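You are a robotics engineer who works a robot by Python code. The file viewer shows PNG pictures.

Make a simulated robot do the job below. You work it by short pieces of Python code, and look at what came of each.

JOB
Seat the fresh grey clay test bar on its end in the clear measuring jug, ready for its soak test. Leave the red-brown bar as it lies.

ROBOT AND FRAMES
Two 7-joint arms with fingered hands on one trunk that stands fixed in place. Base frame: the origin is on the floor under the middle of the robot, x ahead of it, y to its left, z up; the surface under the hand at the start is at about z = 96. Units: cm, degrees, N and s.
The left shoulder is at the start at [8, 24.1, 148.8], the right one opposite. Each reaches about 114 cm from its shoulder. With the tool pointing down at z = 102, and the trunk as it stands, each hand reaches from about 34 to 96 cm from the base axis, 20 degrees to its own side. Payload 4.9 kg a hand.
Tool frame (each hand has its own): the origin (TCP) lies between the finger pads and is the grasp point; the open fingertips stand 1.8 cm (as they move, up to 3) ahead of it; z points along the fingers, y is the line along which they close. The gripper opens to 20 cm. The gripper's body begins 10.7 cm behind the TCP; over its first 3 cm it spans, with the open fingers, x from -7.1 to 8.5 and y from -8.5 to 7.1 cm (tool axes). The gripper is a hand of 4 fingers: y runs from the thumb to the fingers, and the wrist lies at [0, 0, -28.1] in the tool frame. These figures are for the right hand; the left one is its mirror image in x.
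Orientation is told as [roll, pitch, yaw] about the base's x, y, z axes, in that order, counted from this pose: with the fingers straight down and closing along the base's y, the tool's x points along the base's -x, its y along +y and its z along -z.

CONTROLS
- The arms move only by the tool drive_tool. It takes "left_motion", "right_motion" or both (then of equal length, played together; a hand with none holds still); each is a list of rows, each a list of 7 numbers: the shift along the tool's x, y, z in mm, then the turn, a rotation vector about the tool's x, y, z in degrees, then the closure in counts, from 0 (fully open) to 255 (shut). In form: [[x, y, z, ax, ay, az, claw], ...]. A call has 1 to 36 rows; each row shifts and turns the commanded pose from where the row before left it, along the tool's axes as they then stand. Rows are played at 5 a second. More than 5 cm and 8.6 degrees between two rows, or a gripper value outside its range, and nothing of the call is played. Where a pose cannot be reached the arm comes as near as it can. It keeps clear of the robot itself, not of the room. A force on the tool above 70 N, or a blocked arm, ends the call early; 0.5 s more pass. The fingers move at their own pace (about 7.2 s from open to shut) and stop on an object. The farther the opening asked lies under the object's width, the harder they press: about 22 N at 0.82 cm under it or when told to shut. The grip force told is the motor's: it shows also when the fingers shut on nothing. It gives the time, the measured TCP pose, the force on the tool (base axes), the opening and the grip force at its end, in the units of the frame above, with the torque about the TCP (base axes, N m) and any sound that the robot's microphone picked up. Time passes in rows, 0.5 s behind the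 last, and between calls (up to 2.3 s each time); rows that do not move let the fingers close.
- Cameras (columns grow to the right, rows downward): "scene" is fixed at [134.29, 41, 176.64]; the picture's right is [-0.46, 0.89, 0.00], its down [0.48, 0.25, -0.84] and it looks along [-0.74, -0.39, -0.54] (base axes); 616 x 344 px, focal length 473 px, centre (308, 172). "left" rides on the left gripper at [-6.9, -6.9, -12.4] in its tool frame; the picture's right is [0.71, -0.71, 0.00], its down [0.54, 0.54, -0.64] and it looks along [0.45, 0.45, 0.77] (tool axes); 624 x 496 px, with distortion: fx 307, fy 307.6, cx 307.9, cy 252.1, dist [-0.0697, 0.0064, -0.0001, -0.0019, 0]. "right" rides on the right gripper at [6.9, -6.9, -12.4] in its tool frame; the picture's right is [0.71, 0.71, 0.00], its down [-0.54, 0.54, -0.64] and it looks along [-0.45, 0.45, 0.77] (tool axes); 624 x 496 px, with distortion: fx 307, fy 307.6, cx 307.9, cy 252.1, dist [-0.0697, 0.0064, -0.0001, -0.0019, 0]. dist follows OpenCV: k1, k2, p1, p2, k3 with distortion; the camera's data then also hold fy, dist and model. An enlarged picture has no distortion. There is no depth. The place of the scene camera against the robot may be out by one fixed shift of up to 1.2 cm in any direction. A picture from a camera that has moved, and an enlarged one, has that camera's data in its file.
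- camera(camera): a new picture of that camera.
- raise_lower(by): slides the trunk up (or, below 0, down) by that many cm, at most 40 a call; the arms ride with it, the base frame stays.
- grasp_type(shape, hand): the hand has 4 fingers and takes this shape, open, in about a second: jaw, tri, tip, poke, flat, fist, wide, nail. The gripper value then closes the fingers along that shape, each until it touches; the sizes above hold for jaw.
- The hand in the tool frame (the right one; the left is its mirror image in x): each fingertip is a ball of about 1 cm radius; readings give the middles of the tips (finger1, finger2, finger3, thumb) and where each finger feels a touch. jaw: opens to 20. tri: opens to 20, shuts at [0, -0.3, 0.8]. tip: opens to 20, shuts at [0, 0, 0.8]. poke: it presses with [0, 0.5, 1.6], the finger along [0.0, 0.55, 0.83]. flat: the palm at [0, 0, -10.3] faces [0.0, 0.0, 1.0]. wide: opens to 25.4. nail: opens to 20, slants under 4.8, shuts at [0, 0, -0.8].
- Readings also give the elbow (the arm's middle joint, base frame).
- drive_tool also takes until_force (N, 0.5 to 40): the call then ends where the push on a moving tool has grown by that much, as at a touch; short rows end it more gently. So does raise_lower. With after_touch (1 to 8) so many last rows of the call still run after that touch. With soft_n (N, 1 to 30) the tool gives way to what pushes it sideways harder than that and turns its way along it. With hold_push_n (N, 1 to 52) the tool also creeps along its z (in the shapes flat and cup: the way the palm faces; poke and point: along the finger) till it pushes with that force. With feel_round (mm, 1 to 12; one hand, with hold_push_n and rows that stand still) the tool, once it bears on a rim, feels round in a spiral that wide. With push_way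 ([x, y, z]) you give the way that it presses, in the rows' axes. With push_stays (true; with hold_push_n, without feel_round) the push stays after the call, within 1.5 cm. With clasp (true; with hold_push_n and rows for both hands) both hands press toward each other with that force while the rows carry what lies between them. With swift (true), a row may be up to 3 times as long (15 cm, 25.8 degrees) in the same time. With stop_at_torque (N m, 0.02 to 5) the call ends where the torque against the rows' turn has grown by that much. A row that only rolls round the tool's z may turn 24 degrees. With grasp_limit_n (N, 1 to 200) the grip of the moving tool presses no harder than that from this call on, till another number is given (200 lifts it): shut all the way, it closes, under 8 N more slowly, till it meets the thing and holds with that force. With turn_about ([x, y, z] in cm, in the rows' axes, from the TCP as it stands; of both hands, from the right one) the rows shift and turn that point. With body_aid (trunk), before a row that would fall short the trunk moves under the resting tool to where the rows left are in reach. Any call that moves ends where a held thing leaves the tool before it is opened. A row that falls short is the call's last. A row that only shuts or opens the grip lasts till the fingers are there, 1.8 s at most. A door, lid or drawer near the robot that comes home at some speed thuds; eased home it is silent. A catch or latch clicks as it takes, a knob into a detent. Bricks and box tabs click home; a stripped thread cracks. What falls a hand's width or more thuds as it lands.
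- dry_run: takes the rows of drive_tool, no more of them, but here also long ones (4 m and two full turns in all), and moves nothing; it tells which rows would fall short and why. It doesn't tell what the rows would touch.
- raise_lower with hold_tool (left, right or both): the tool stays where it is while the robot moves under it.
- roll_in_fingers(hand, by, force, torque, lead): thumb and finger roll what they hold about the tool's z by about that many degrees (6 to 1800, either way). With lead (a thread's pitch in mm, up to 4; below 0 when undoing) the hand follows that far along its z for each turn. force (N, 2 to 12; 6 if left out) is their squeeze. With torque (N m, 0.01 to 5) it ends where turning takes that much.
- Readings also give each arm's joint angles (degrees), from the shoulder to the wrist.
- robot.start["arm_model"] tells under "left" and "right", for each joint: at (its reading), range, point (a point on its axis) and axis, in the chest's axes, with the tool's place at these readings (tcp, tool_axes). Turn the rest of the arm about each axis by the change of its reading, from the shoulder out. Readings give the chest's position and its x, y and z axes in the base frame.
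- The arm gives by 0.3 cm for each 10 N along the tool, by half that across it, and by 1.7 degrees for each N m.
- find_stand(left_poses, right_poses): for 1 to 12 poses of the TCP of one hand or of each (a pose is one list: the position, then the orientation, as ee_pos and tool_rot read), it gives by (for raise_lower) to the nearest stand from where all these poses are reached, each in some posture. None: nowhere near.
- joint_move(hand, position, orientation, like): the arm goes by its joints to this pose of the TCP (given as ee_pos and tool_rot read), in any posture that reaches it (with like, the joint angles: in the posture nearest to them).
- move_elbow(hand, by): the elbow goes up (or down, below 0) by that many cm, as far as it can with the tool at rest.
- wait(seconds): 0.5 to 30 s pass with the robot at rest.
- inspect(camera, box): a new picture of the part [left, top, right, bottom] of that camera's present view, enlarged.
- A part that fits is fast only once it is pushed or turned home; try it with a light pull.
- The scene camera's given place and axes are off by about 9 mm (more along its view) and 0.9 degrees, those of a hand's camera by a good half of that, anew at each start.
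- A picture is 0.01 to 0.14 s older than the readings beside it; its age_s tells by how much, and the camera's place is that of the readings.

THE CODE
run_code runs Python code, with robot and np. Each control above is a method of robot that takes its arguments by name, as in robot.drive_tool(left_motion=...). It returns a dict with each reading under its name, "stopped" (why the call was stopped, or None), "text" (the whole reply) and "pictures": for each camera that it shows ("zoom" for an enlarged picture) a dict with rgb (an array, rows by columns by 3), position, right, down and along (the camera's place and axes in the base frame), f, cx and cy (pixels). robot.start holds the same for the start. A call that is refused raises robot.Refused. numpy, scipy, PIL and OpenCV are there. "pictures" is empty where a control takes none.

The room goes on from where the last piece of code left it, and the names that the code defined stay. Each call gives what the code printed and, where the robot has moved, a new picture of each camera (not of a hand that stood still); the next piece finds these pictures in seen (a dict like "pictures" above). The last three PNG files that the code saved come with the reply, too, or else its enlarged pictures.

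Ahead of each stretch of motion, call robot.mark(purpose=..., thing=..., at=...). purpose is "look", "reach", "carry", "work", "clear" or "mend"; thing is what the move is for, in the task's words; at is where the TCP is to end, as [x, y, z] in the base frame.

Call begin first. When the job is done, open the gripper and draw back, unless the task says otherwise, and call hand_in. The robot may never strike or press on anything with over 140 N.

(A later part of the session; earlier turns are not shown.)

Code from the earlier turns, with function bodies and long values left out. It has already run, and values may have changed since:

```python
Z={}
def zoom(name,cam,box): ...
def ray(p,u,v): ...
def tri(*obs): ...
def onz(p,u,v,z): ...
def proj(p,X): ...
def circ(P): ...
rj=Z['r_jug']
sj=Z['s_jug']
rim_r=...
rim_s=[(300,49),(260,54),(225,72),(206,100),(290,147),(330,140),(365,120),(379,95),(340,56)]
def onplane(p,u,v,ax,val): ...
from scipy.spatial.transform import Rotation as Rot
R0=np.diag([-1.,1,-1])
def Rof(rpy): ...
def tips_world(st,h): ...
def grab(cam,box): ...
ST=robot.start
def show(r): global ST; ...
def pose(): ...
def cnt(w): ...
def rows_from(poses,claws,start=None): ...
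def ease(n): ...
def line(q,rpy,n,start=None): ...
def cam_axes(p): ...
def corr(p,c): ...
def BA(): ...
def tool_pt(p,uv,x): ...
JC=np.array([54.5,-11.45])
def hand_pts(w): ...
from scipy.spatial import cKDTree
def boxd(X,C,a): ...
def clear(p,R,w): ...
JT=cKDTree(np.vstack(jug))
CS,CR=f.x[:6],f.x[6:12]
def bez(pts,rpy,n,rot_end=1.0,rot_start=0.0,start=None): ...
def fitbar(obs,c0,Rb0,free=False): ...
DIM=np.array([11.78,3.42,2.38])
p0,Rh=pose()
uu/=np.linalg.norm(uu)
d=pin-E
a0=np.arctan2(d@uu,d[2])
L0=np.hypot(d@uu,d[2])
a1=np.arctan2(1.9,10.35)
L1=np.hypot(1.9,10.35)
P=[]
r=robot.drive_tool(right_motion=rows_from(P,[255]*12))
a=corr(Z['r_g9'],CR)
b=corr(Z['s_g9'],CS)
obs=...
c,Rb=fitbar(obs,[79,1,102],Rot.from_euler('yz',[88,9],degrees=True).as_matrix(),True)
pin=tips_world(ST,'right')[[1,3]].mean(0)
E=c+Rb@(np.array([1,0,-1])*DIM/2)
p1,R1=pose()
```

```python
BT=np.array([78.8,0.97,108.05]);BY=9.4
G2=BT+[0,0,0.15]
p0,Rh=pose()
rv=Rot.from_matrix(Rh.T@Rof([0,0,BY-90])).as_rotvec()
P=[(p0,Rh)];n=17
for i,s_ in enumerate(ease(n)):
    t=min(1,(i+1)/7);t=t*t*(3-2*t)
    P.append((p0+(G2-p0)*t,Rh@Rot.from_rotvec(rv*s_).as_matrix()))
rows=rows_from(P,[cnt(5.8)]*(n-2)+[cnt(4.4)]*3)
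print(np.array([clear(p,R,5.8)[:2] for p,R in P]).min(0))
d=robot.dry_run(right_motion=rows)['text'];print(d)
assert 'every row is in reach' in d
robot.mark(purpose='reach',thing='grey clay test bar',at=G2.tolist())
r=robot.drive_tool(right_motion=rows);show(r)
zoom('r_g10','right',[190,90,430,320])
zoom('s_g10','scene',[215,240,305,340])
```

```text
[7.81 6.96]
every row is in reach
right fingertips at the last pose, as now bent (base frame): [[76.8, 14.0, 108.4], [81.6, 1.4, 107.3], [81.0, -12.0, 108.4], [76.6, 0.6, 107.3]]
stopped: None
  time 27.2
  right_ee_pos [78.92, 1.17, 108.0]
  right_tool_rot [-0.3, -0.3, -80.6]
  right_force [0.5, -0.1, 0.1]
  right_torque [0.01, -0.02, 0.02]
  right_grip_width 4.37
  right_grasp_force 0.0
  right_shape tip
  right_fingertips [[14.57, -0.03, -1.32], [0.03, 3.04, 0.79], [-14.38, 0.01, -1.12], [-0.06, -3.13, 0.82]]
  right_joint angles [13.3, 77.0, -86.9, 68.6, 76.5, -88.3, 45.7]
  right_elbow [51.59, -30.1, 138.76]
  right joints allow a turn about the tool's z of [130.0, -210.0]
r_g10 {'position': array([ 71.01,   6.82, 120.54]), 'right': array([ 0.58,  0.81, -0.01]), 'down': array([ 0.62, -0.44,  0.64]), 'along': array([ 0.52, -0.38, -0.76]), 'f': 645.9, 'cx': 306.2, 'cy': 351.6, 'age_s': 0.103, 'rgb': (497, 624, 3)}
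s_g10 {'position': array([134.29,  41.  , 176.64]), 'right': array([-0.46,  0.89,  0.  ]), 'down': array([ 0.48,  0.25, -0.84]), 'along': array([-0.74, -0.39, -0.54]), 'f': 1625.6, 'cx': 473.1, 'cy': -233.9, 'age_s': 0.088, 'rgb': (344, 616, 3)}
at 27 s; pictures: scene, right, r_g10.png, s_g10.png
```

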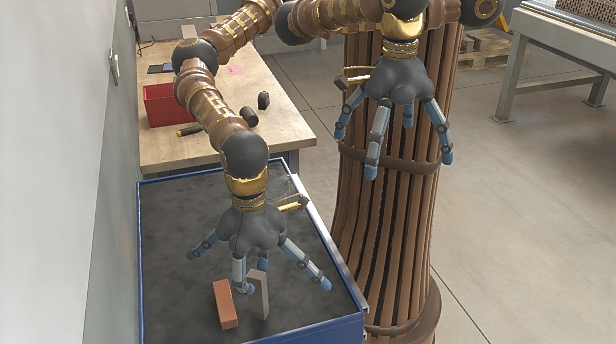

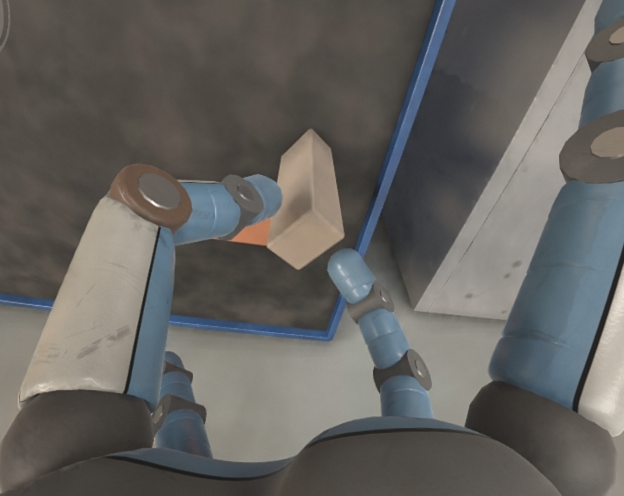

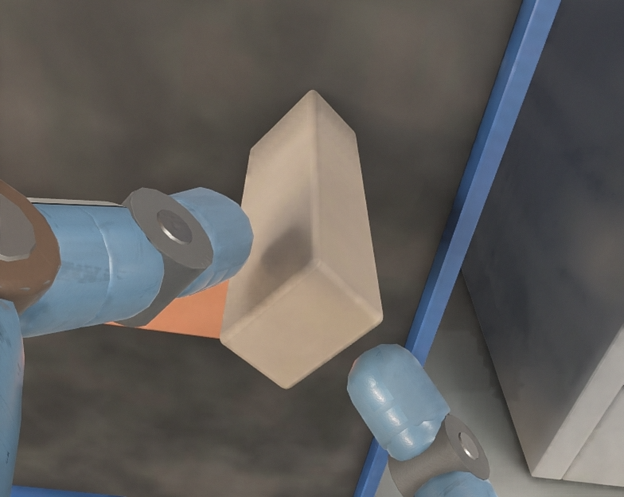

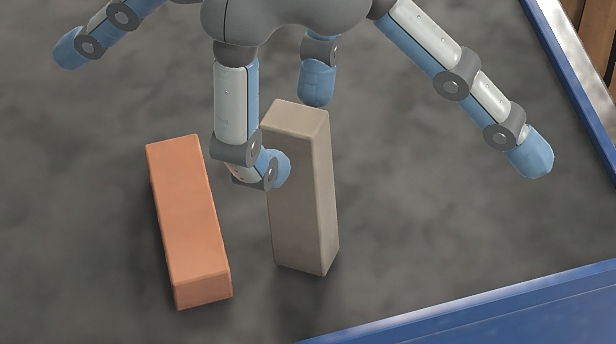

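```python
a10=corr(Z['r_g10'],CR)
obs10=[(a10,(-1,1,-1),(317,258),.05),(a10,(-1,-1,-1),(219,341),.05),(a10,(-1,1,1),(384,319),.05),(a10,(-1,-1,1),(287,391),.05),(a10,(1,1,-1),(313,88),.05),(a10,(1,-1,-1),(250,150),.05),(a10,(1,1,1),(356,133),.05)]
pin=tips_world(ST,'right')[[1,3]].mean(0)
for o,fr in ((obs10,False),(obs10+obs,True)):
    c_,Rb_=fitbar(o,c,Rb,fr);print('pinch in bar',Rb_.T@(pin-c_))
print(proj(corr(Z['s_g10'],CS),tips_world(ST,'right')))
print('top corners',tri((a10,219,341),(a,319,260)),tri((a10,317,258),(a,417,344)),tri((a10,287,391),(a,247,320)),tri((a10,384,319),(a,345,396)))
print('bottom',tri((a10,250,150),(a,311,82)),tri((a10,313,88),(a,374,146)))
```

```text
rms 0.24 dim [11.78  3.42  2.38] c [ 78.74   0.96 102.11] axis [-0.002, -0.001, -1.0] elev 89.9 e2 [-0.162, 0.987, -0.001]
pinch in bar [-5.09  0.15  0.16]
rms 0.85 dim [11.9   3.41  2.35] c [ 78.77   0.97 102.1 ] axis [0.004, -0.003, -1.0] elev 89.7 e2 [-0.165, 0.986, -0.003]
pinch in bar [-5.1   0.14  0.15]
[[533.55 162.11]
 [273.08 168.21]
 [ 71.52  54.66]
 [313.68  94.35]]
top corners (array([ 77.89,  -0.9 , 108.02]), [np.float64(0.04), np.float64(0.04)]) (array([ 77.33,   2.46, 107.97]), [np.float64(0.04), np.float64(0.04)]) (array([ 80.22,  -0.52, 108.03]), [np.float64(0.01), np.float64(0.01)]) (array([ 79.66,   2.84, 108.05]), [np.float64(0.05), np.float64(0.05)])
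bottom (array([77.92, -0.93, 96.16]), [np.float64(0.09), np.float64(0.09)]) (array([77.37,  2.42, 96.12]), [np.float64(0.05), np.float64(0.05)])
at 27 s; pictures: none, as the robot has not moved
```

```python
p0,Rh=pose()
q=p0-0.14*Rb_[:,1]-0.15*Rb_[:,2]+[0,0,0.1]
robot.mark(purpose='reach',thing='grey clay test bar',at=q.tolist())
rows=rows_from([(q,Rh)]*4,[cnt(3.2),255,255,255])
for k in (1,2,3): rows[k][:6]=[0]*6
r=robot.drive_tool(right_motion=rows,grasp_limit_n=4);show(r)
zoom('r_g11','right',[190,90,430,320])
zoom('s_g11','scene',[215,240,305,340])
```

```text
stopped: None
  time 29.3
  right_ee_pos [78.78, 0.87, 108.22]
  right_tool_rot [-0.3, -0.3, -80.5]
  right_force [-0.3, 0.8, 0.3]
  right_mean force [-0.11, -0.22, 0.16]
  right_torque [0.01, 0.0, 0.0]
  right_grip_width 2.06
  right_grasp_force 4.0
  right_shape tip
  right_fingertips [[12.79, -0.03, 0.06], [-0.1, 2.0, 0.79], [-13.39, -0.03, -0.4], [-0.02, -1.95, 0.82]]
  right_touch [None, [0.02, 1.31, 0.83], None, [-0.03, -1.17, 0.84]]
  right_joint angles [13.7, 77.0, -86.9, 69.0, 76.5, -88.5, 45.7]
  right_elbow [51.49, -30.56, 138.97]
  right joints allow a turn about the tool's z of [130.0, -210.0]
r_g11 {'position': array([ 71.04,   6.52, 120.7 ]), 'right': array([ 0.58,  0.81, -0.01]), 'down': array([ 0.63, -0.44,  0.64]), 'along': array([ 0.52, -0.38, -0.77]), 'f': 645.9, 'cx': 306.2, 'cy': 351.6, 'age_s': 0.113, 'rgb': (497, 624, 3)}
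s_g11 {'position': array([134.29,  41.  , 176.64]), 'right': array([-0.46,  0.89,  0.  ]), 'down': array([ 0.48,  0.25, -0.84]), 'along': array([-0.74, -0.39, -0.54]), 'f': 1625.6, 'cx': 473.1, 'cy': -233.9, 'age_s': 0.099, 'rgb': (344, 616, 3)}
at 29 s; pictures: scene, right, r_g11.png, s_g11.png
```

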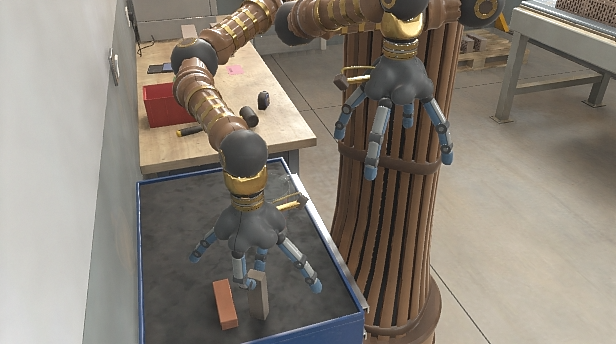

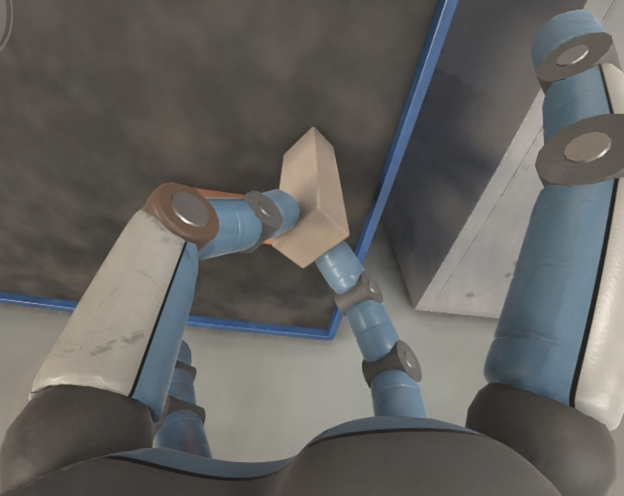

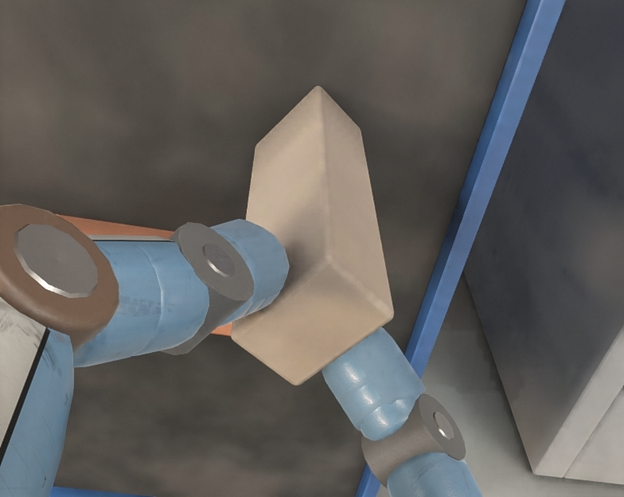

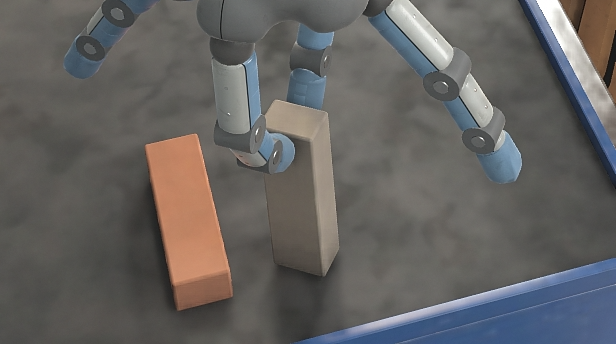

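```python
p0,Rh=pose();PG=p0.copy()
robot.mark(purpose='carry',thing='grey clay test bar',at=[54.7,-11.5,108.5])
P=line(p0+[0,0,1.6],[0,0,-80.5],4)
r=robot.drive_tool(right_motion=rows_from(P,[255]*4));show(r)
zoom('r_g12','right',[190,90,430,320])
zoom('s_g12','scene',[215,240,305,340])
zoom('r_jug12','right',[0,0,120,100])
```

```text
stopped: None
  time 30.4
  right_ee_pos [78.86, 0.78, 109.97]
  right_tool_rot [0.3, -0.2, -81.1]
  right_force [0.5, -1.2, -2.1]
  right_torque [-0.01, 0.01, 0.01]
  right_grip_width 2.06
  right_grasp_force 4.3
  right_shape tip
  right_fingertips [[12.71, -0.03, 0.08], [-0.04, 2.01, 0.86], [-12.82, 0.01, 0.11], [-0.02, -1.95, 0.82]]
  right_touch [None, [0.0, 1.26, 0.79], None, [0.0, -1.24, 0.79]]
  right_joint angles [14.3, 78.4, -86.8, 70.5, 77.5, -88.8, 47.0]
  right_elbow [51.51, -30.96, 139.92]
  right joints allow a turn about the tool's z of [130.0, -210.0]
r_g12 {'position': array([ 70.89,   6.64, 122.32]), 'right': array([0.59, 0.81, 0.  ]), 'down': array([ 0.62, -0.45,  0.65]), 'along': array([ 0.52, -0.38, -0.76]), 'f': 645.9, 'cx': 306.2, 'cy': 351.6, 'age_s': 0.093, 'rgb': (497, 624, 3)}
s_g12 {'position': array([134.29,  41.  , 176.64]), 'right': array([-0.46,  0.89,  0.  ]), 'down': array([ 0.48,  0.25, -0.84]), 'along': array([-0.74, -0.39, -0.54]), 'f': 1625.6, 'cx': 473.1, 'cy': -233.9, 'age_s': 0.112, 'rgb': (344, 616, 3)}
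r_jug12 {'position': array([ 70.89,   6.64, 122.32]), 'right': array([0.59, 0.81, 0.  ]), 'down': array([ 0.62, -0.45,  0.65]), 'along': array([ 0.52, -0.38, -0.76]), 'f': 1210.8, 'cx': 1380.8, 'cy': 1120.9, 'age_s': 0.093, 'rgb': (497, 624, 3)}
at 30 s; pictures: scene, right, r_g12.png, s_g12.png, r_jug12.png
```

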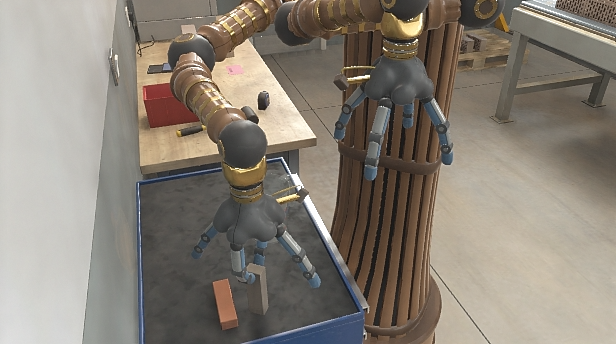

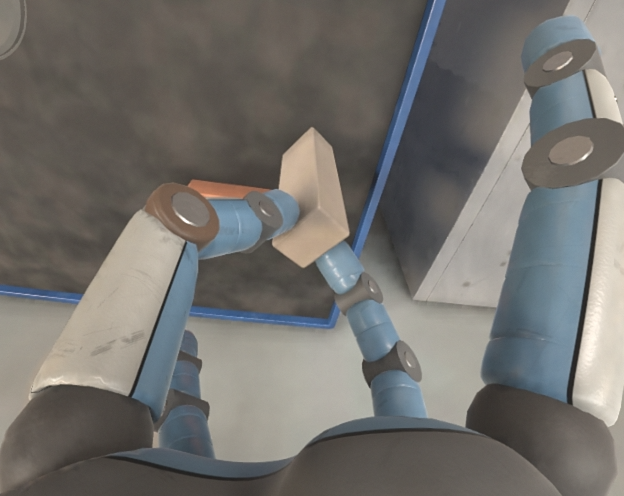

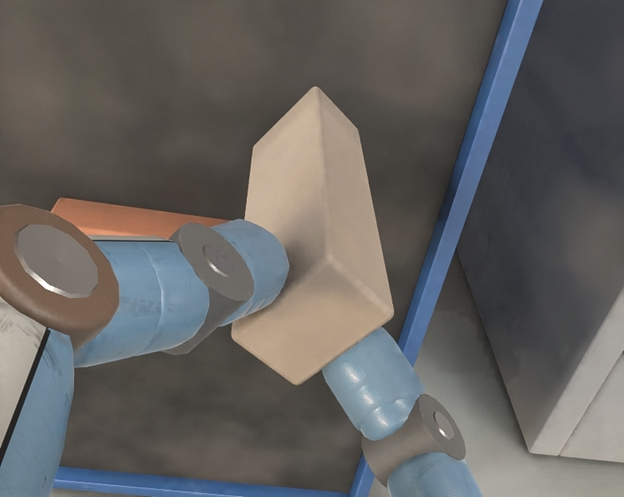

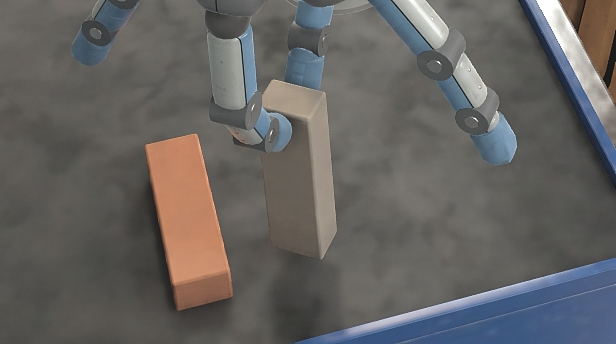

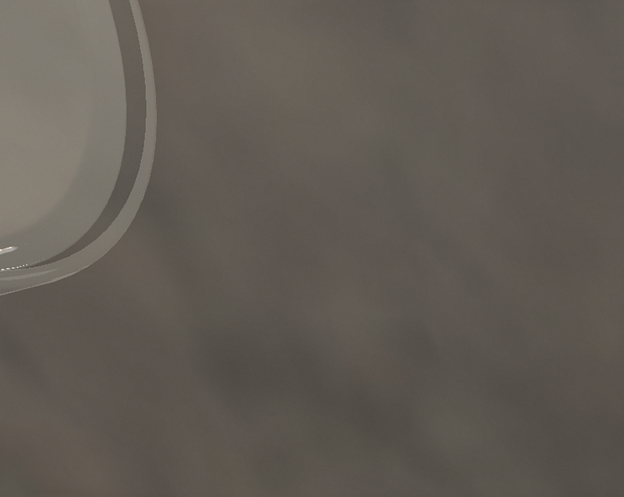

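```python
p0,Rh=pose()
sd_=np.array([np.cos(np.radians(-10)),np.sin(np.radians(-10))])
T=np.r_[JC+0.2*sd_,124.3]
P=bez([p0+[0,0,12],[70,-8,127],np.r_[T[:2]+[1.5,0],126.5],T],[0,0,-100],26)
Lp=np.array(ST['left_ee_pos']);LH=[]
for dxy in ((1,0),(-1,0),(0,1),(0,-1)):
    ch=[np.r_[np.array(dxy)*r_,h_] for r_,h_ in((11,-.8),(10.7,1.5),(9.4,5.5),(5.9,10.6))]
    LH+=[np.linspace(ch[i],ch[i+1],6) for i in range(3)]
LT=cKDTree(np.vstack(LH+[[[6.9,-6.9,12.4]]])+Lp)
for p,R in P:
    X=np.vstack(list(hand_pts(2.1).values())+[[[7.5,-7.5,13*-1]]])@R.T+p
    print(p,'bar-jug',round(JT.query(p-[0,0,12])[0],1),'dxy',round(np.linalg.norm(p[:2]-JC),1),'left',round(LT.query(X)[0].min(),1))
rows=rows_from(P,[255]*len(P))
d=robot.dry_run(right_motion=rows)['text'];print(d)
assert 'every row is in reach' in d
assert all(p[2]>123.8 for p,_ in P if np.linalg.norm(p[:2]-JC)<10.5)
robot.mark(purpose='carry',thing='grey clay test bar',at=[T[0],T[1],108.5])
r=robot.drive_tool(right_motion=rows);show(r)
zoom('r_j13','right',[170,10,470,300])
zoom('s_j13','scene',[215,160,325,255])
```

```text
[ 78.86   0.78 110.18] bar-jug 22.1 dxy 27.3 left 14.8
[ 78.84   0.77 110.77] bar-jug 22.0 dxy 27.2 left 14.5
[ 78.79   0.71 111.68] bar-jug 21.9 dxy 27.2 left 14.1
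[ 78.65   0.58 112.86] bar-jug 21.6 dxy 27.0 left 13.7
[ 78.38   0.34 114.23] bar-jug 21.2 dxy 26.6 left 13.4
[ 77.93  -0.05 115.71] bar-jug 20.5 dxy 26.1 left 13.4
[ 77.27  -0.59 117.24] bar-jug 19.6 dxy 25.2 left 13.5
[ 76.37  -1.3  118.75] bar-jug 18.4 dxy 24.1 left 13.2
[ 75.2   -2.15 120.18] bar-jug 16.8 dxy 22.7 left 12.4
[ 73.79  -3.12 121.49] bar-jug 15.0 dxy 21.0 left 11.7
[ 72.15  -4.17 122.64] bar-jug 13.0 dxy 19.1 left 11.0
[ 70.32  -5.26 123.61] bar-jug 10.9 dxy 17.0 left 10.5
[ 68.36  -6.35 124.38] bar-jug 8.9 dxy 14.8 left 10.2
[ 66.34  -7.37 124.96] bar-jug 6.9 dxy 12.5 left 10.3
[ 64.32  -8.31 125.35] bar-jug 5.1 dxy 10.3 left 10.3
[ 62.39  -9.14 125.57] bar-jug 3.8 dxy 8.2 left 9.1
[ 60.62  -9.83 125.64] bar-jug 3.2 dxy 6.3 left 8.2
[ 59.05 -10.38 125.6 ] bar-jug 3.4 dxy 4.7 left 7.6
[ 57.74 -10.79 125.46] bar-jug 4.0 dxy 3.3 left 7.3
[ 56.69 -11.09 125.27] bar-jug 4.7 dxy 2.2 left 7.2
[ 55.91 -11.28 125.04] bar-jug 5.2 dxy 1.4 left 7.2
[ 55.36 -11.4  124.82] bar-jug 5.6 dxy 0.9 left 7.3
[ 55.02 -11.46 124.61] bar-jug 5.9 dxy 0.5 left 7.4
[ 54.82 -11.48 124.45] bar-jug 6.0 dxy 0.3 left 7.5
[ 54.72 -11.48 124.34] bar-jug 6.0 dxy 0.2 left 7.6
[ 54.7  -11.48 124.3 ] bar-jug 6.1 dxy 0.2 left 7.6
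every row is in reach
right fingertips at the last pose, as now bent (base frame): [[56.9, 0.9, 124.1], [56.7, -11.9, 123.2], [52.5, -24.2, 123.9], [52.7, -11.3, 123.3]]
stopped: None
  time 35.8
  right_ee_pos [54.83, -11.69, 124.05]
  right_tool_rot [-0.5, 0.6, -99.7]
  right_force [-0.1, 0.0, -1.6]
  right_torque [0.01, -0.01, -0.03]
  right_grip_width 2.06
  right_grasp_force 3.8
  right_shape tip
  right_fingertips [[12.71, -0.03, 0.08], [-0.04, 2.01, 0.86], [-12.82, 0.01, 0.11], [-0.02, -1.95, 0.82]]
  right_touch [None, [-0.07, 1.34, 0.78], None, [-0.07, -1.19, 0.79]]
  right_joint angles [42.6, 85.4, -82.3, 123.7, 90.5, -98.5, 90.5]
  right_elbow [43.64, -51.32, 146.01]
  right joints allow a turn about the tool's z of [80.0, -260.0]
r_j13 {'position': array([ 49.29,  -3.81, 136.77]), 'right': array([0.81, 0.58, 0.  ]), 'down': array([ 0.45, -0.63,  0.63]), 'along': array([ 0.37, -0.52, -0.77]), 'f': 495.1, 'cx': 288.7, 'cy': 417.5, 'age_s': 0.111, 'rgb': (497, 624, 3)}
s_j13 {'position': array([134.29,  41.  , 176.64]), 'right': array([-0.46,  0.89,  0.  ]), 'down': array([ 0.48,  0.25, -0.84]), 'along': array([-0.74, -0.39, -0.54]), 'f': 1711.2, 'cx': 445.6, 'cy': 43.5, 'age_s': 0.096, 'rgb': (344, 616, 3)}
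at 36 s; pictures: scene, right, r_j13.png, s_j13.png
```

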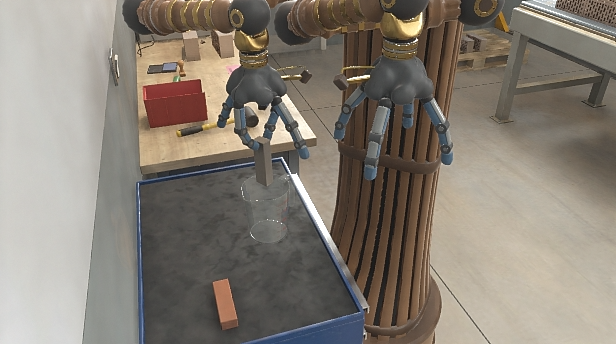

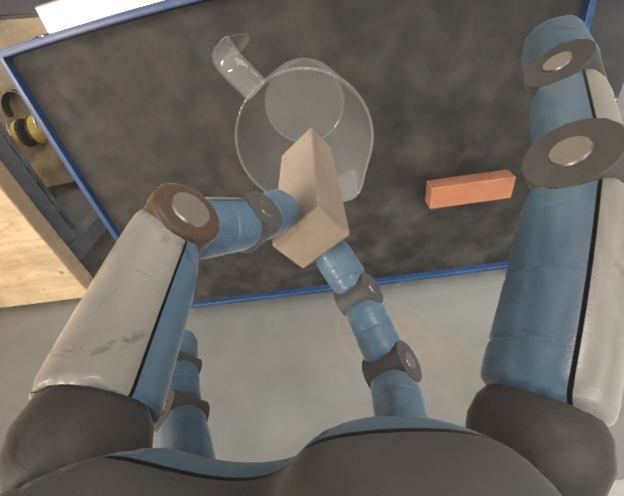

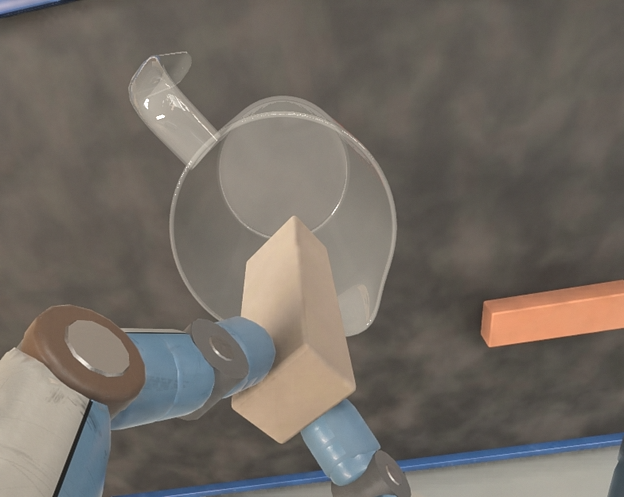

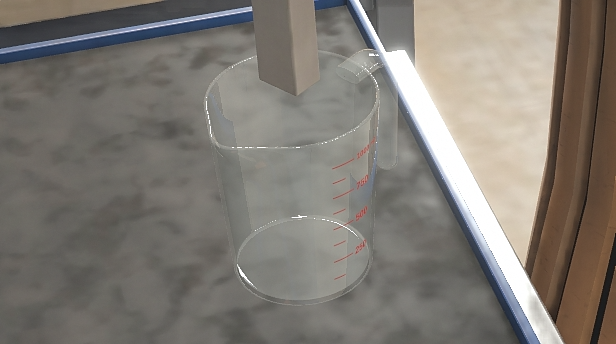

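```python
a13=corr(Z['r_j13'],CR);b13=corr(Z['s_j13'],CS);rjc=corr(rj,CR);sjc=corr(sj,CS)
rim13=[(171,230),(180,183),(217,135),(280,114),(330,125),(372,160),(395,215),(178,266),(200,302)]
for z in (110.25,110.5,110.75,111): print(z,circ([onz(a13,*q,z) for q in rim13]),circ([onz(rjc,*q,z) for q in rim_r]),circ([onz(sjc,*q,z) for q in rim_s]))
print('spout',tri((rjc,104,432),(sjc,214,146),(a13,364,331)))
obs13=[(a13,(-1,1,-1),(308,347),.07),(a13,(-1,-1,-1),(231,405),.05),(a13,(-1,1,1),(357,389),.05),(a13,(-1,-1,1),(281,445),.05),(a13,(1,1,-1),(294,214),.05),(a13,(1,-1,-1),(246,262),.05),(a13,(1,1,1),(327,248),.05),
(b13,(1,1,1),(297,96),.12),(b13,(1,-1,1),(259,79),.12),(b13,(1,1,-1),(319,80),.12)]
Rg=Rot.from_euler('yz',[90,-10],degrees=True).as_matrix()
for o in (obs13[:7],obs13):
    c13,Rb13=fitbar(o,[54.8,-11.6,118],Rg)
    pin=tips_world(ST,'right')[[1,3]].mean(0);print(pin,Rb13.T@(pin-c13),'bottom',c13+Rb13[:,0]*5.9)
zoom('r_j14','right',[225,50,385,210])
zoom('s_h14','scene',[210,90,330,205])
```

```text
110.25 (array([ 54.56, -11.58]), np.float64(5.96), np.float64(0.02)) (array([ 54.58, -11.3 ]), np.float64(5.96), np.float64(0.04)) (array([ 54.06, -11.73]), np.float64(5.87), np.float64(0.05))
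110.5 (array([ 54.51, -11.5 ]), np.float64(5.9), np.float64(0.02)) (array([ 54.53, -11.45]), np.float64(5.92), np.float64(0.04)) (array([ 54.36, -11.52]), np.float64(5.85), np.float64(0.05))
110.75 (array([ 54.46, -11.43]), np.float64(5.85), np.float64(0.02)) (array([ 54.47, -11.6 ]), np.float64(5.88), np.float64(0.04)) (array([ 54.66, -11.32]), np.float64(5.83), np.float64(0.05))
111 (array([ 54.41, -11.36]), np.float64(5.79), np.float64(0.02)) (array([ 54.41, -11.74]), np.float64(5.83), np.float64(0.04)) (array([ 54.97, -11.11]), np.float64(5.8), np.float64(0.05))
spout (array([ 61.57, -12.87, 110.68]), [np.float64(0.19), np.float64(0.18), np.float64(0.13)])
rms 0.49 dim [11.78  3.42  2.38] c [ 54.81 -11.5  117.96] axis [-0.026, 0.006, -1.0] elev 88.5 e2 [0.178, 0.984, 0.001]
[ 54.85 -11.71 123.21] [-5.25 -0.2  -0.07] bottom [ 54.66 -11.46 112.07]
rms 0.45 dim [11.78  3.42  2.38] c [ 54.81 -11.5  117.96] axis [-0.026, 0.006, -1.0] elev 88.5 e2 [0.178, 0.984, 0.001]
[ 54.85 -11.71 123.21] [-5.25 -0.2  -0.07] bottom [ 54.66 -11.47 112.06]
r_j14 {'position': array([ 49.29,  -3.81, 136.77]), 'right': array([0.81, 0.58, 0.  ]), 'down': array([ 0.45, -0.63,  0.63]), 'along': array([ 0.37, -0.52, -0.77]), 'f': 912.0, 'cx': 319.6, 'cy': 621.6, 'age_s': 0.111, 'rgb': (497, 624, 3)}
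s_h14 {'position': array([134.29,  41.  , 176.64]), 'right': array([-0.46,  0.89,  0.  ]), 'down': array([ 0.48,  0.25, -0.84]), 'along': array([-0.74, -0.39, -0.54]), 'f': 1413.6, 'cx': 421.7, 'cy': 245.3, 'age_s': 0.096, 'rgb': (344, 616, 3)}
at 36 s; pictures: r_j14.png, s_h14.png
```

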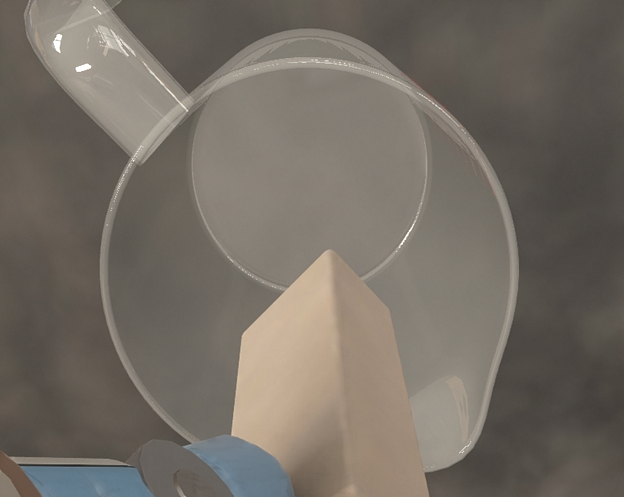

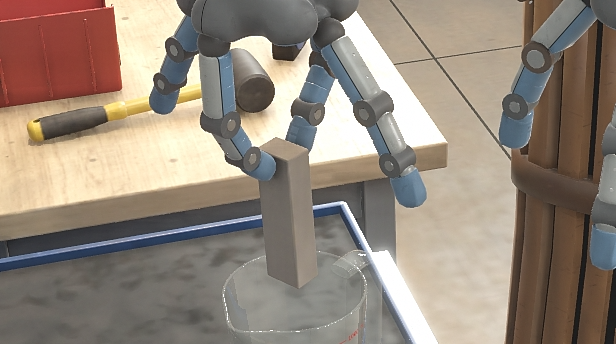

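```python
p0,Rh=pose();JC=np.array([54.5,-11.48])
fix=Rot.from_rotvec(0.8*np.cross(Rb13[:,0],[0,0,-1])).as_matrix()
rpy=Rot.from_matrix(fix@Rh@R0).as_euler('xyz',degrees=True);rpy[2]=-100.5;print(rpy)
T=np.r_[JC+0.15*sd_,109.8]
P=line(T,rpy,14)
robot.mark(purpose='carry',thing='grey clay test bar',at=[T[0],T[1],108.5])
r=robot.drive_tool(right_motion=rows_from(P,[255]*14));show(r)
zoom('r_j15','right',[130,60,480,380])
zoom('s_j15','scene',[215,160,325,255])
```

```text
[   0.74    0.53 -100.5 ]
stopped: None
  time 39.0
  right_ee_pos [54.54, -11.49, 109.92]
  right_tool_rot [1.2, 0.3, -100.7]
  right_force [-0.2, -0.3, -2.9]
  right_torque [0.03, -0.01, 0.0]
  right_grip_width 2.06
  right_grasp_force 4.0
  right_shape tip
  right_fingertips [[12.71, -0.03, 0.08], [-0.04, 2.01, 0.86], [-12.82, 0.01, 0.11], [-0.02, -1.95, 0.82]]
  right_touch [None, [0.09, 1.36, 0.81], None, [0.02, -1.18, 0.78]]
  right_joint angles [43.9, 76.8, -96.9, 123.3, 73.7, -91.4, 90.7]
  right_elbow [41.89, -51.08, 138.0]
  right joints allow a turn about the tool's z of [90.0, -260.0]
r_j15 {'position': array([ 48.85,  -3.53, 122.15]), 'right': array([0.83, 0.56, 0.02]), 'down': array([ 0.42, -0.63,  0.65]), 'along': array([ 0.38, -0.53, -0.76]), 'f': 455.1, 'cx': 315.2, 'cy': 300.0, 'age_s': 0.118, 'rgb': (497, 624, 3)}
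s_j15 {'position': array([134.29,  41.  , 176.64]), 'right': array([-0.46,  0.89,  0.  ]), 'down': array([ 0.48,  0.25, -0.84]), 'along': array([-0.74, -0.39, -0.54]), 'f': 1711.2, 'cx': 445.6, 'cy': 43.5, 'age_s': 0.103, 'rgb': (344, 616, 3)}
at 39 s; pictures: scene, right, r_j15.png, s_j15.png
```

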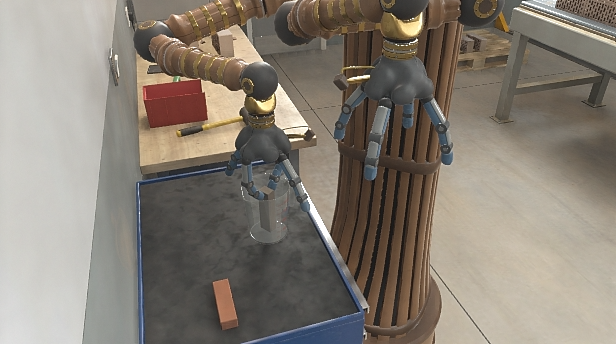

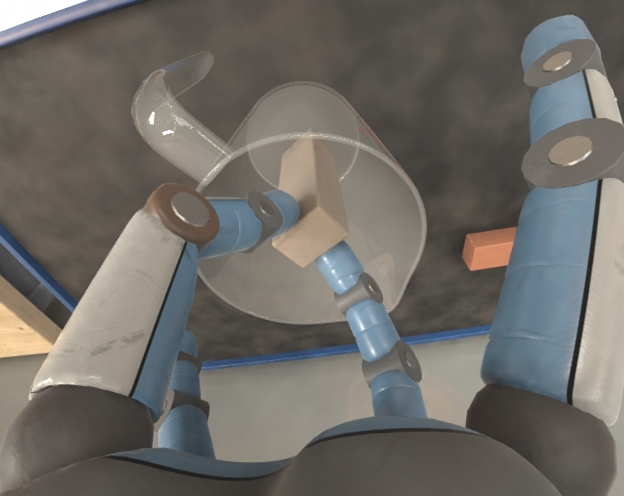

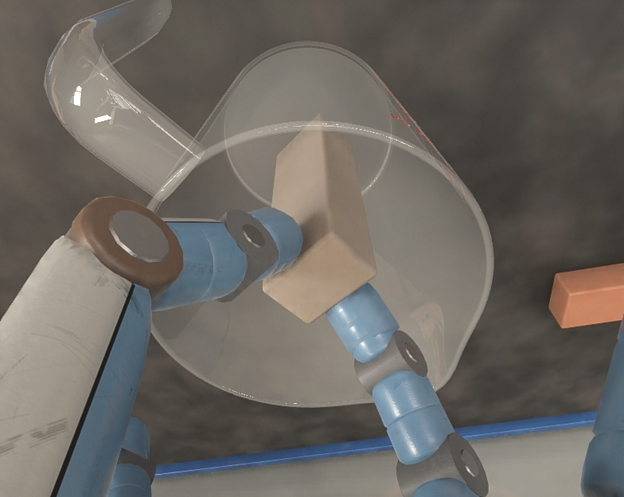

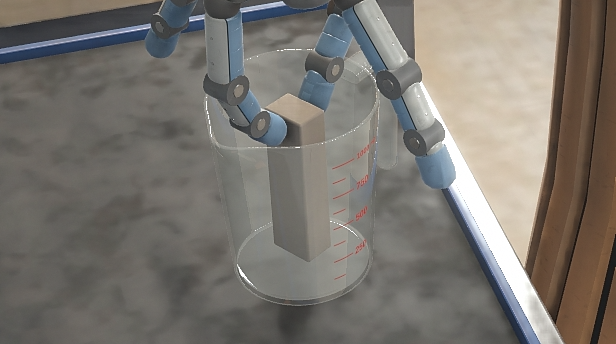

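```python
p0,Rh=pose()
dz=np.cumsum([.25,.3,.25,.2,.15,.15,.1,.1,0,0,0])
P=[(p0+np.r_[0.08*sd_*min(1,d),-d],Rh) for d in dz]
robot.mark(purpose='carry',thing='grey clay test bar',at=P[-1][0].tolist())
r=robot.drive_tool(right_motion=rows_from(P,[255]*len(P)),until_force=3);show(r)
zoom('r_j16','right',[130,60,480,380])
zoom('s_j16','scene',[215,160,325,255])
```

```text
stopped: stopped in row 9 (right hand): the force on the tool changed by as much as was asked; the commanded pose now lies on the row's line, as far along as the tool got
  time 41.2
  right_ee_pos [54.75, -11.5, 108.7]
  right_tool_rot [1.2, 0.3, -100.7]
  right_force [-0.3, -0.5, -1.2]
  right_torque [0.0, 0.02, -0.03]
  right_grip_width 2.03
  right_grasp_force 3.7
  right_shape tip
  right_fingertips [[12.71, -0.03, 0.08], [-0.05, 2.11, 0.92], [-12.82, 0.01, 0.11], [-0.02, -1.95, 0.82]]
  right_touch [None, [0.0, 1.34, 0.93], None, [-0.02, -1.21, 0.79]]
  right_joint angles [43.9, 75.9, -97.9, 122.5, 72.5, -90.8, 90.1]
  right_elbow [41.98, -50.8, 137.54]
  right joints allow a turn about the tool's z of [90.0, -260.0]
r_j16 {'position': array([ 48.95,  -3.37, 121.1 ]), 'right': array([0.82, 0.57, 0.02]), 'down': array([ 0.42, -0.63,  0.65]), 'along': array([ 0.38, -0.53, -0.76]), 'f': 455.1, 'cx': 315.2, 'cy': 300.0, 'age_s': 0.098, 'rgb': (497, 624, 3)}
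s_j16 {'position': array([134.29,  41.  , 176.64]), 'right': array([-0.46,  0.89,  0.  ]), 'down': array([ 0.48,  0.25, -0.84]), 'along': array([-0.74, -0.39, -0.54]), 'f': 1711.2, 'cx': 445.6, 'cy': 43.5, 'age_s': 0.117, 'rgb': (344, 616, 3)}
at 41 s; pictures: scene, right, r_j16.png, s_j16.png
```

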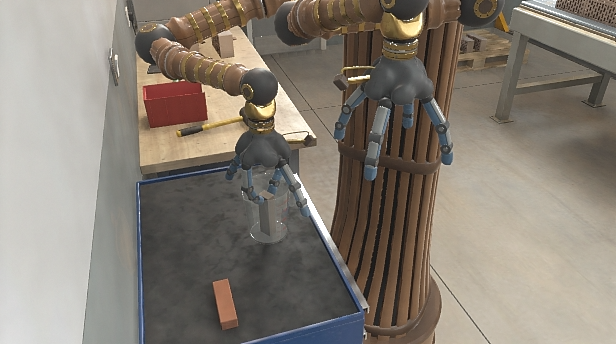

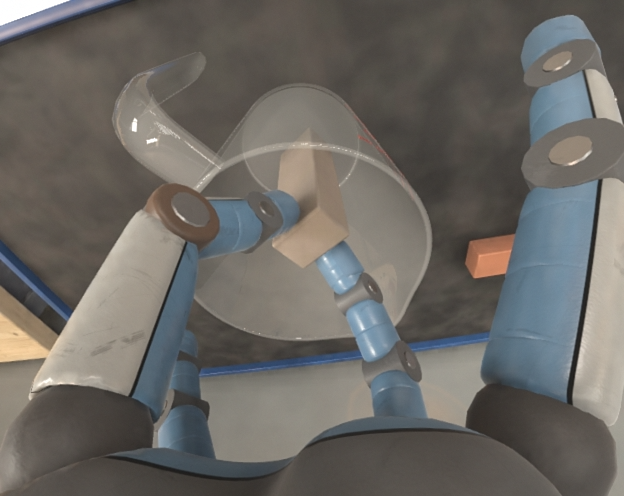

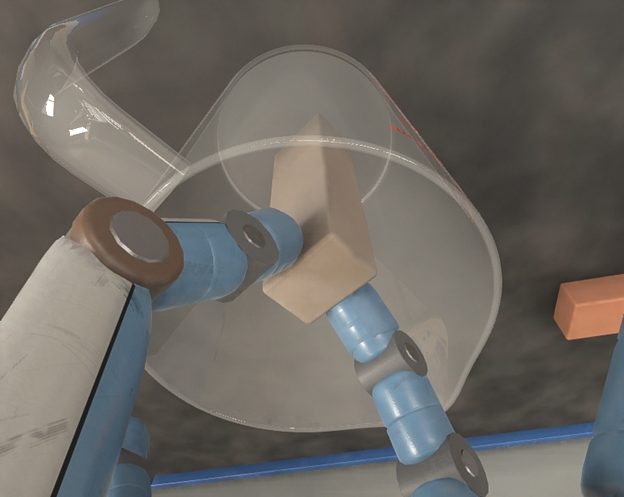

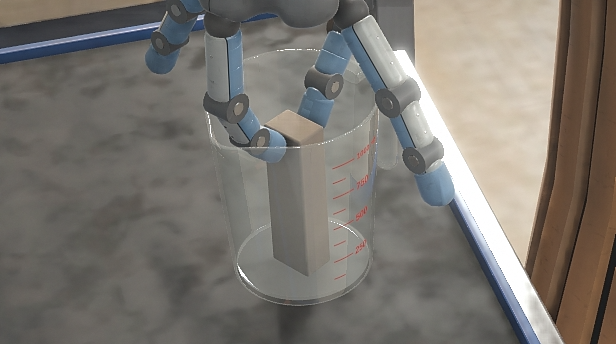

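```python
p0,Rh=pose()
P=[(p0-[0,0,d],Rh) for d in (.07,.14,.14,.14,.14)]
robot.mark(purpose='carry',thing='grey clay test bar',at=P[-1][0].tolist())
r=robot.drive_tool(right_motion=rows_from(P,[255]*len(P)));show(r)
zoom('r_j17','right',[190,90,430,320])
zoom('s_j17','scene',[235,180,305,250])
```

```text
stopped: None
  time 42.4
  right_ee_pos [54.61, -11.48, 108.55]
  right_tool_rot [1.2, 0.3, -100.7]
  right_force [0.5, 0.0, 0.6]
  right_mean force [0.21, -0.27, 0.74]
  right_torque [0.01, 0.02, 0.02]
  right_grip_width 1.97
  right_grasp_force 3.7
  right_shape tip
  right_fingertips [[12.71, -0.03, 0.08], [0.01, 2.06, 0.75], [-12.73, -0.01, 0.0], [-0.02, -1.95, 0.82]]
  right_touch [None, [0.02, 1.18, 0.78], None, [0.02, -1.27, 0.76]]
  right_joint angles [44.0, 75.9, -98.0, 122.5, 72.4, -90.8, 90.0]
  right_elbow [42.11, -51.1, 137.4]
  right joints allow a turn about the tool's z of [90.0, -260.0]
r_j17 {'position': array([ 48.97,  -3.41, 120.99]), 'right': array([0.83, 0.56, 0.02]), 'down': array([ 0.42, -0.63,  0.65]), 'along': array([ 0.38, -0.53, -0.76]), 'f': 645.9, 'cx': 306.2, 'cy': 351.6, 'age_s': 0.091, 'rgb': (497, 624, 3)}
s_j17 {'position': array([134.29,  41.  , 176.64]), 'right': array([-0.46,  0.89,  0.  ]), 'down': array([ 0.48,  0.25, -0.84]), 'along': array([-0.74, -0.39, -0.54]), 'f': 2322.3, 'cx': 494.7, 'cy': -39.3, 'age_s': 0.11, 'rgb': (344, 616, 3)}
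at 42 s; pictures: scene, r_j17.png, s_j17.png
```

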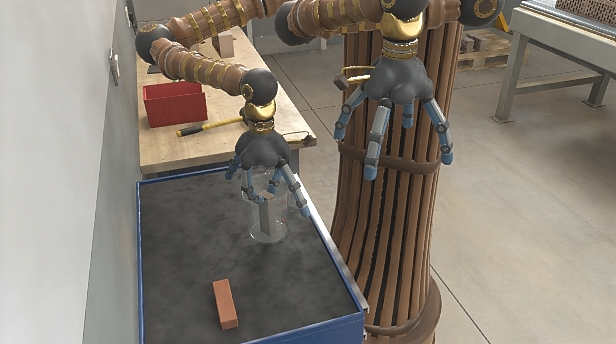

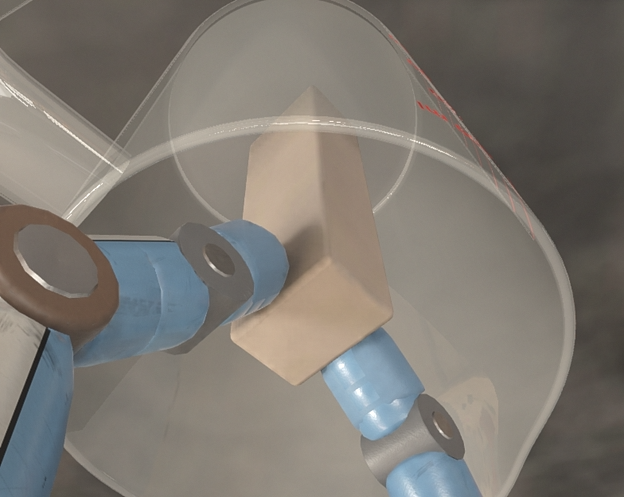

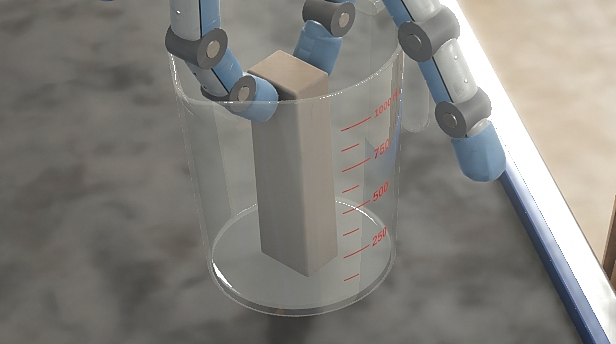

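```python
a=corr(Z['r_j17'],CR);b=corr(Z['s_j17'],CS)
o=[(a,(-1,1,-1),(328,255),.07),(a,(-1,-1,-1),(230,338),.05),(a,(-1,1,1),(395,316),.05),(a,(-1,-1,1),(293,387),.05),(a,(1,1,-1),(311,86),.06),(a,(1,-1,-1),(250,145),.06),
(b,(1,1,1),(308,278),.1),(b,(1,-1,1),(261,253),.1),(b,(1,1,-1),(337,253),.1),(b,(-1,1,-1),(329,73),.1),(b,(-1,-1,-1),(278,50),.1),(b,(-1,-1,1),(247,70),.1)]
c17,Rb17=fitbar(o,[54.6,-11.5,102.4],Rg);print('bottom',c17+Rb17[:,0]*5.9)
assert -Rb17[2,0]>np.cos(np.radians(3))
robot.mark(purpose='clear',thing='grey clay test bar',at=ST['right_ee_pos'])
r=robot.drive_tool(right_motion=[[0,0,0,0,0,0,cnt(2.9)]]);show(r)
zoom('r_j18','right',[190,90,430,320])
zoom('s_j18','scene',[235,180,305,250])
```

```text
rms 0.61 dim [11.79  3.41  2.38] c [ 54.81 -11.4  102.45] axis [0.001, -0.0, -1.0] elev 89.9 e2 [0.202, 0.979, -0.0]
bottom [ 54.81 -11.4   96.55]
stopped: None
  time 43.9
  right_ee_pos [54.78, -11.45, 108.51]
  right_tool_rot [1.2, 0.3, -100.7]
  right_force [-0.5, 0.9, -0.2]
  right_mean force [0.23, -0.03, 0.38]
  right_torque [0.01, 0.04, -0.02]
  right_grip_width 2.88
  right_grasp_force 0.1
  right_shape tip
  right_fingertips [[14.39, -0.02, -1.07], [0.0, 2.39, 0.82], [-14.41, -0.01, -1.2], [-0.04, -2.36, 0.76]]
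  right_joint angles [44.0, 75.8, -98.1, 122.5, 72.2, -90.8, 90.1]
  right_elbow [41.82, -51.21, 137.16]
  right joints allow a turn about the tool's z of [90.0, -260.0]
r_j18 {'position': array([ 48.93,  -3.54, 120.8 ]), 'right': array([0.83, 0.56, 0.02]), 'down': array([ 0.42, -0.63,  0.65]), 'along': array([ 0.38, -0.53, -0.76]), 'f': 645.9, 'cx': 306.2, 'cy': 351.6, 'age_s': 0.087, 'rgb': (497, 624, 3)}
s_j18 {'position': array([134.29,  41.  , 176.64]), 'right': array([-0.46,  0.89,  0.  ]), 'down': array([ 0.48,  0.25, -0.84]), 'along': array([-0.74, -0.39, -0.54]), 'f': 2322.3, 'cx': 494.7, 'cy': -39.3, 'age_s': 0.105, 'rgb': (344, 616, 3)}
at 44 s; pictures: scene, right, r_j18.png, s_j18.png
```

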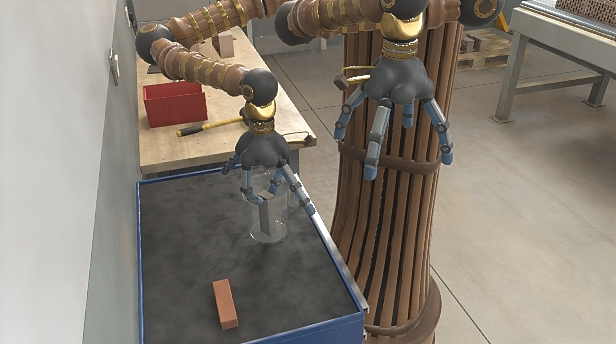

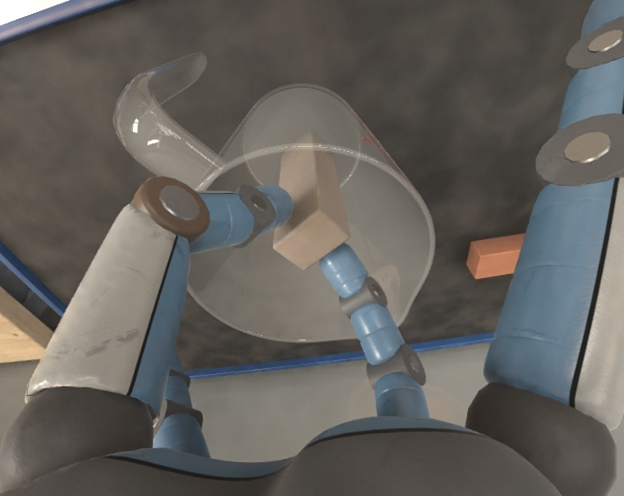

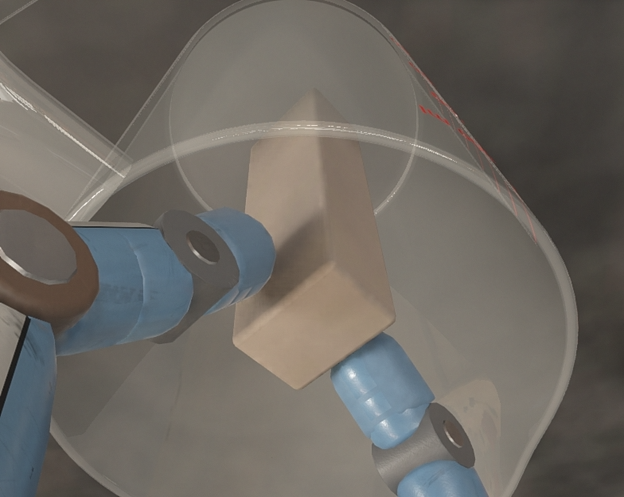

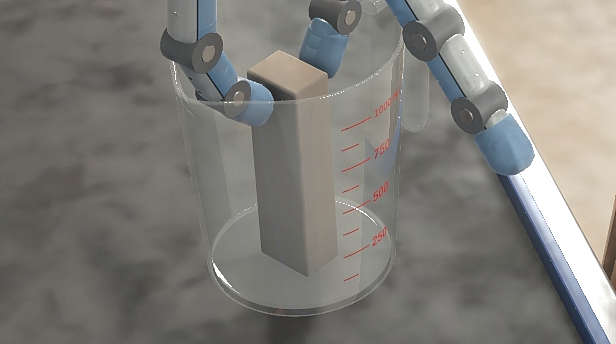

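```python
p0,Rh=pose();T=np.array([57,-12.3,129.])
P=bez([p0+[0,0,8],p0+[0,0,15],T],ST['right_tool_rot'],20)
cl=[cnt(2.9) if p[2]<115.5 else 0 for p,_ in P]
robot.mark(purpose='clear',thing='grey clay test bar',at=T.tolist())
r=robot.drive_tool(right_motion=rows_from(P,cl),grasp_limit_n=200);show(r)
zoom('s_end','scene',[215,160,325,255])
zoom('s_end_red','scene',[190,245,300,340])
zoom('r_end','right',[170,10,470,230])
```

```text
stopped: None
  time 48.4
  right_ee_pos [56.76, -12.18, 128.93]
  right_tool_rot [1.3, 0.3, -100.6]
  right_force [1.2, 0.8, -0.9]
  right_torque [0.0, 0.03, -0.01]
  right_grip_width 19.91
  right_grasp_force 0.2
  right_shape tip
  right_fingertips [[14.57, 0.0, -1.32], [0.0, 11.05, 0.78], [-14.64, 0.01, -1.24], [-0.06, -10.98, 0.82]]
  right_joint angles [42.4, 91.7, -79.5, 120.9, 95.4, -97.8, 89.6]
  right_elbow [43.61, -51.26, 151.29]
  right joints allow a turn about the tool's z of [80.0, -260.0]
s_end {'position': array([134.29,  41.  , 176.64]), 'right': array([-0.46,  0.89,  0.  ]), 'down': array([ 0.48,  0.25, -0.84]), 'along': array([-0.74, -0.39, -0.54]), 'f': 1711.2, 'cx': 445.6, 'cy': 43.5, 'age_s': 0.092, 'rgb': (344, 616, 3)}
s_end_red {'position': array([134.29,  41.  , 176.64]), 'right': array([-0.46,  0.89,  0.  ]), 'down': array([ 0.48,  0.25, -0.84]), 'along': array([-0.74, -0.39, -0.54]), 'f': 1711.2, 'cx': 536.1, 'cy': -264.3, 'age_s': 0.092, 'rgb': (344, 616, 3)}
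r_end {'position': array([ 51.09,  -4.05, 141.26]), 'right': array([0.83, 0.56, 0.02]), 'down': array([ 0.42, -0.63,  0.65]), 'along': array([ 0.38, -0.53, -0.76]), 'f': 598.5, 'cx': 283.8, 'cy': 522.3, 'age_s': 0.107, 'rgb': (497, 624, 3)}
at 48 s; pictures: scene, right, s_end.png, s_end_red.png, r_end.png
```

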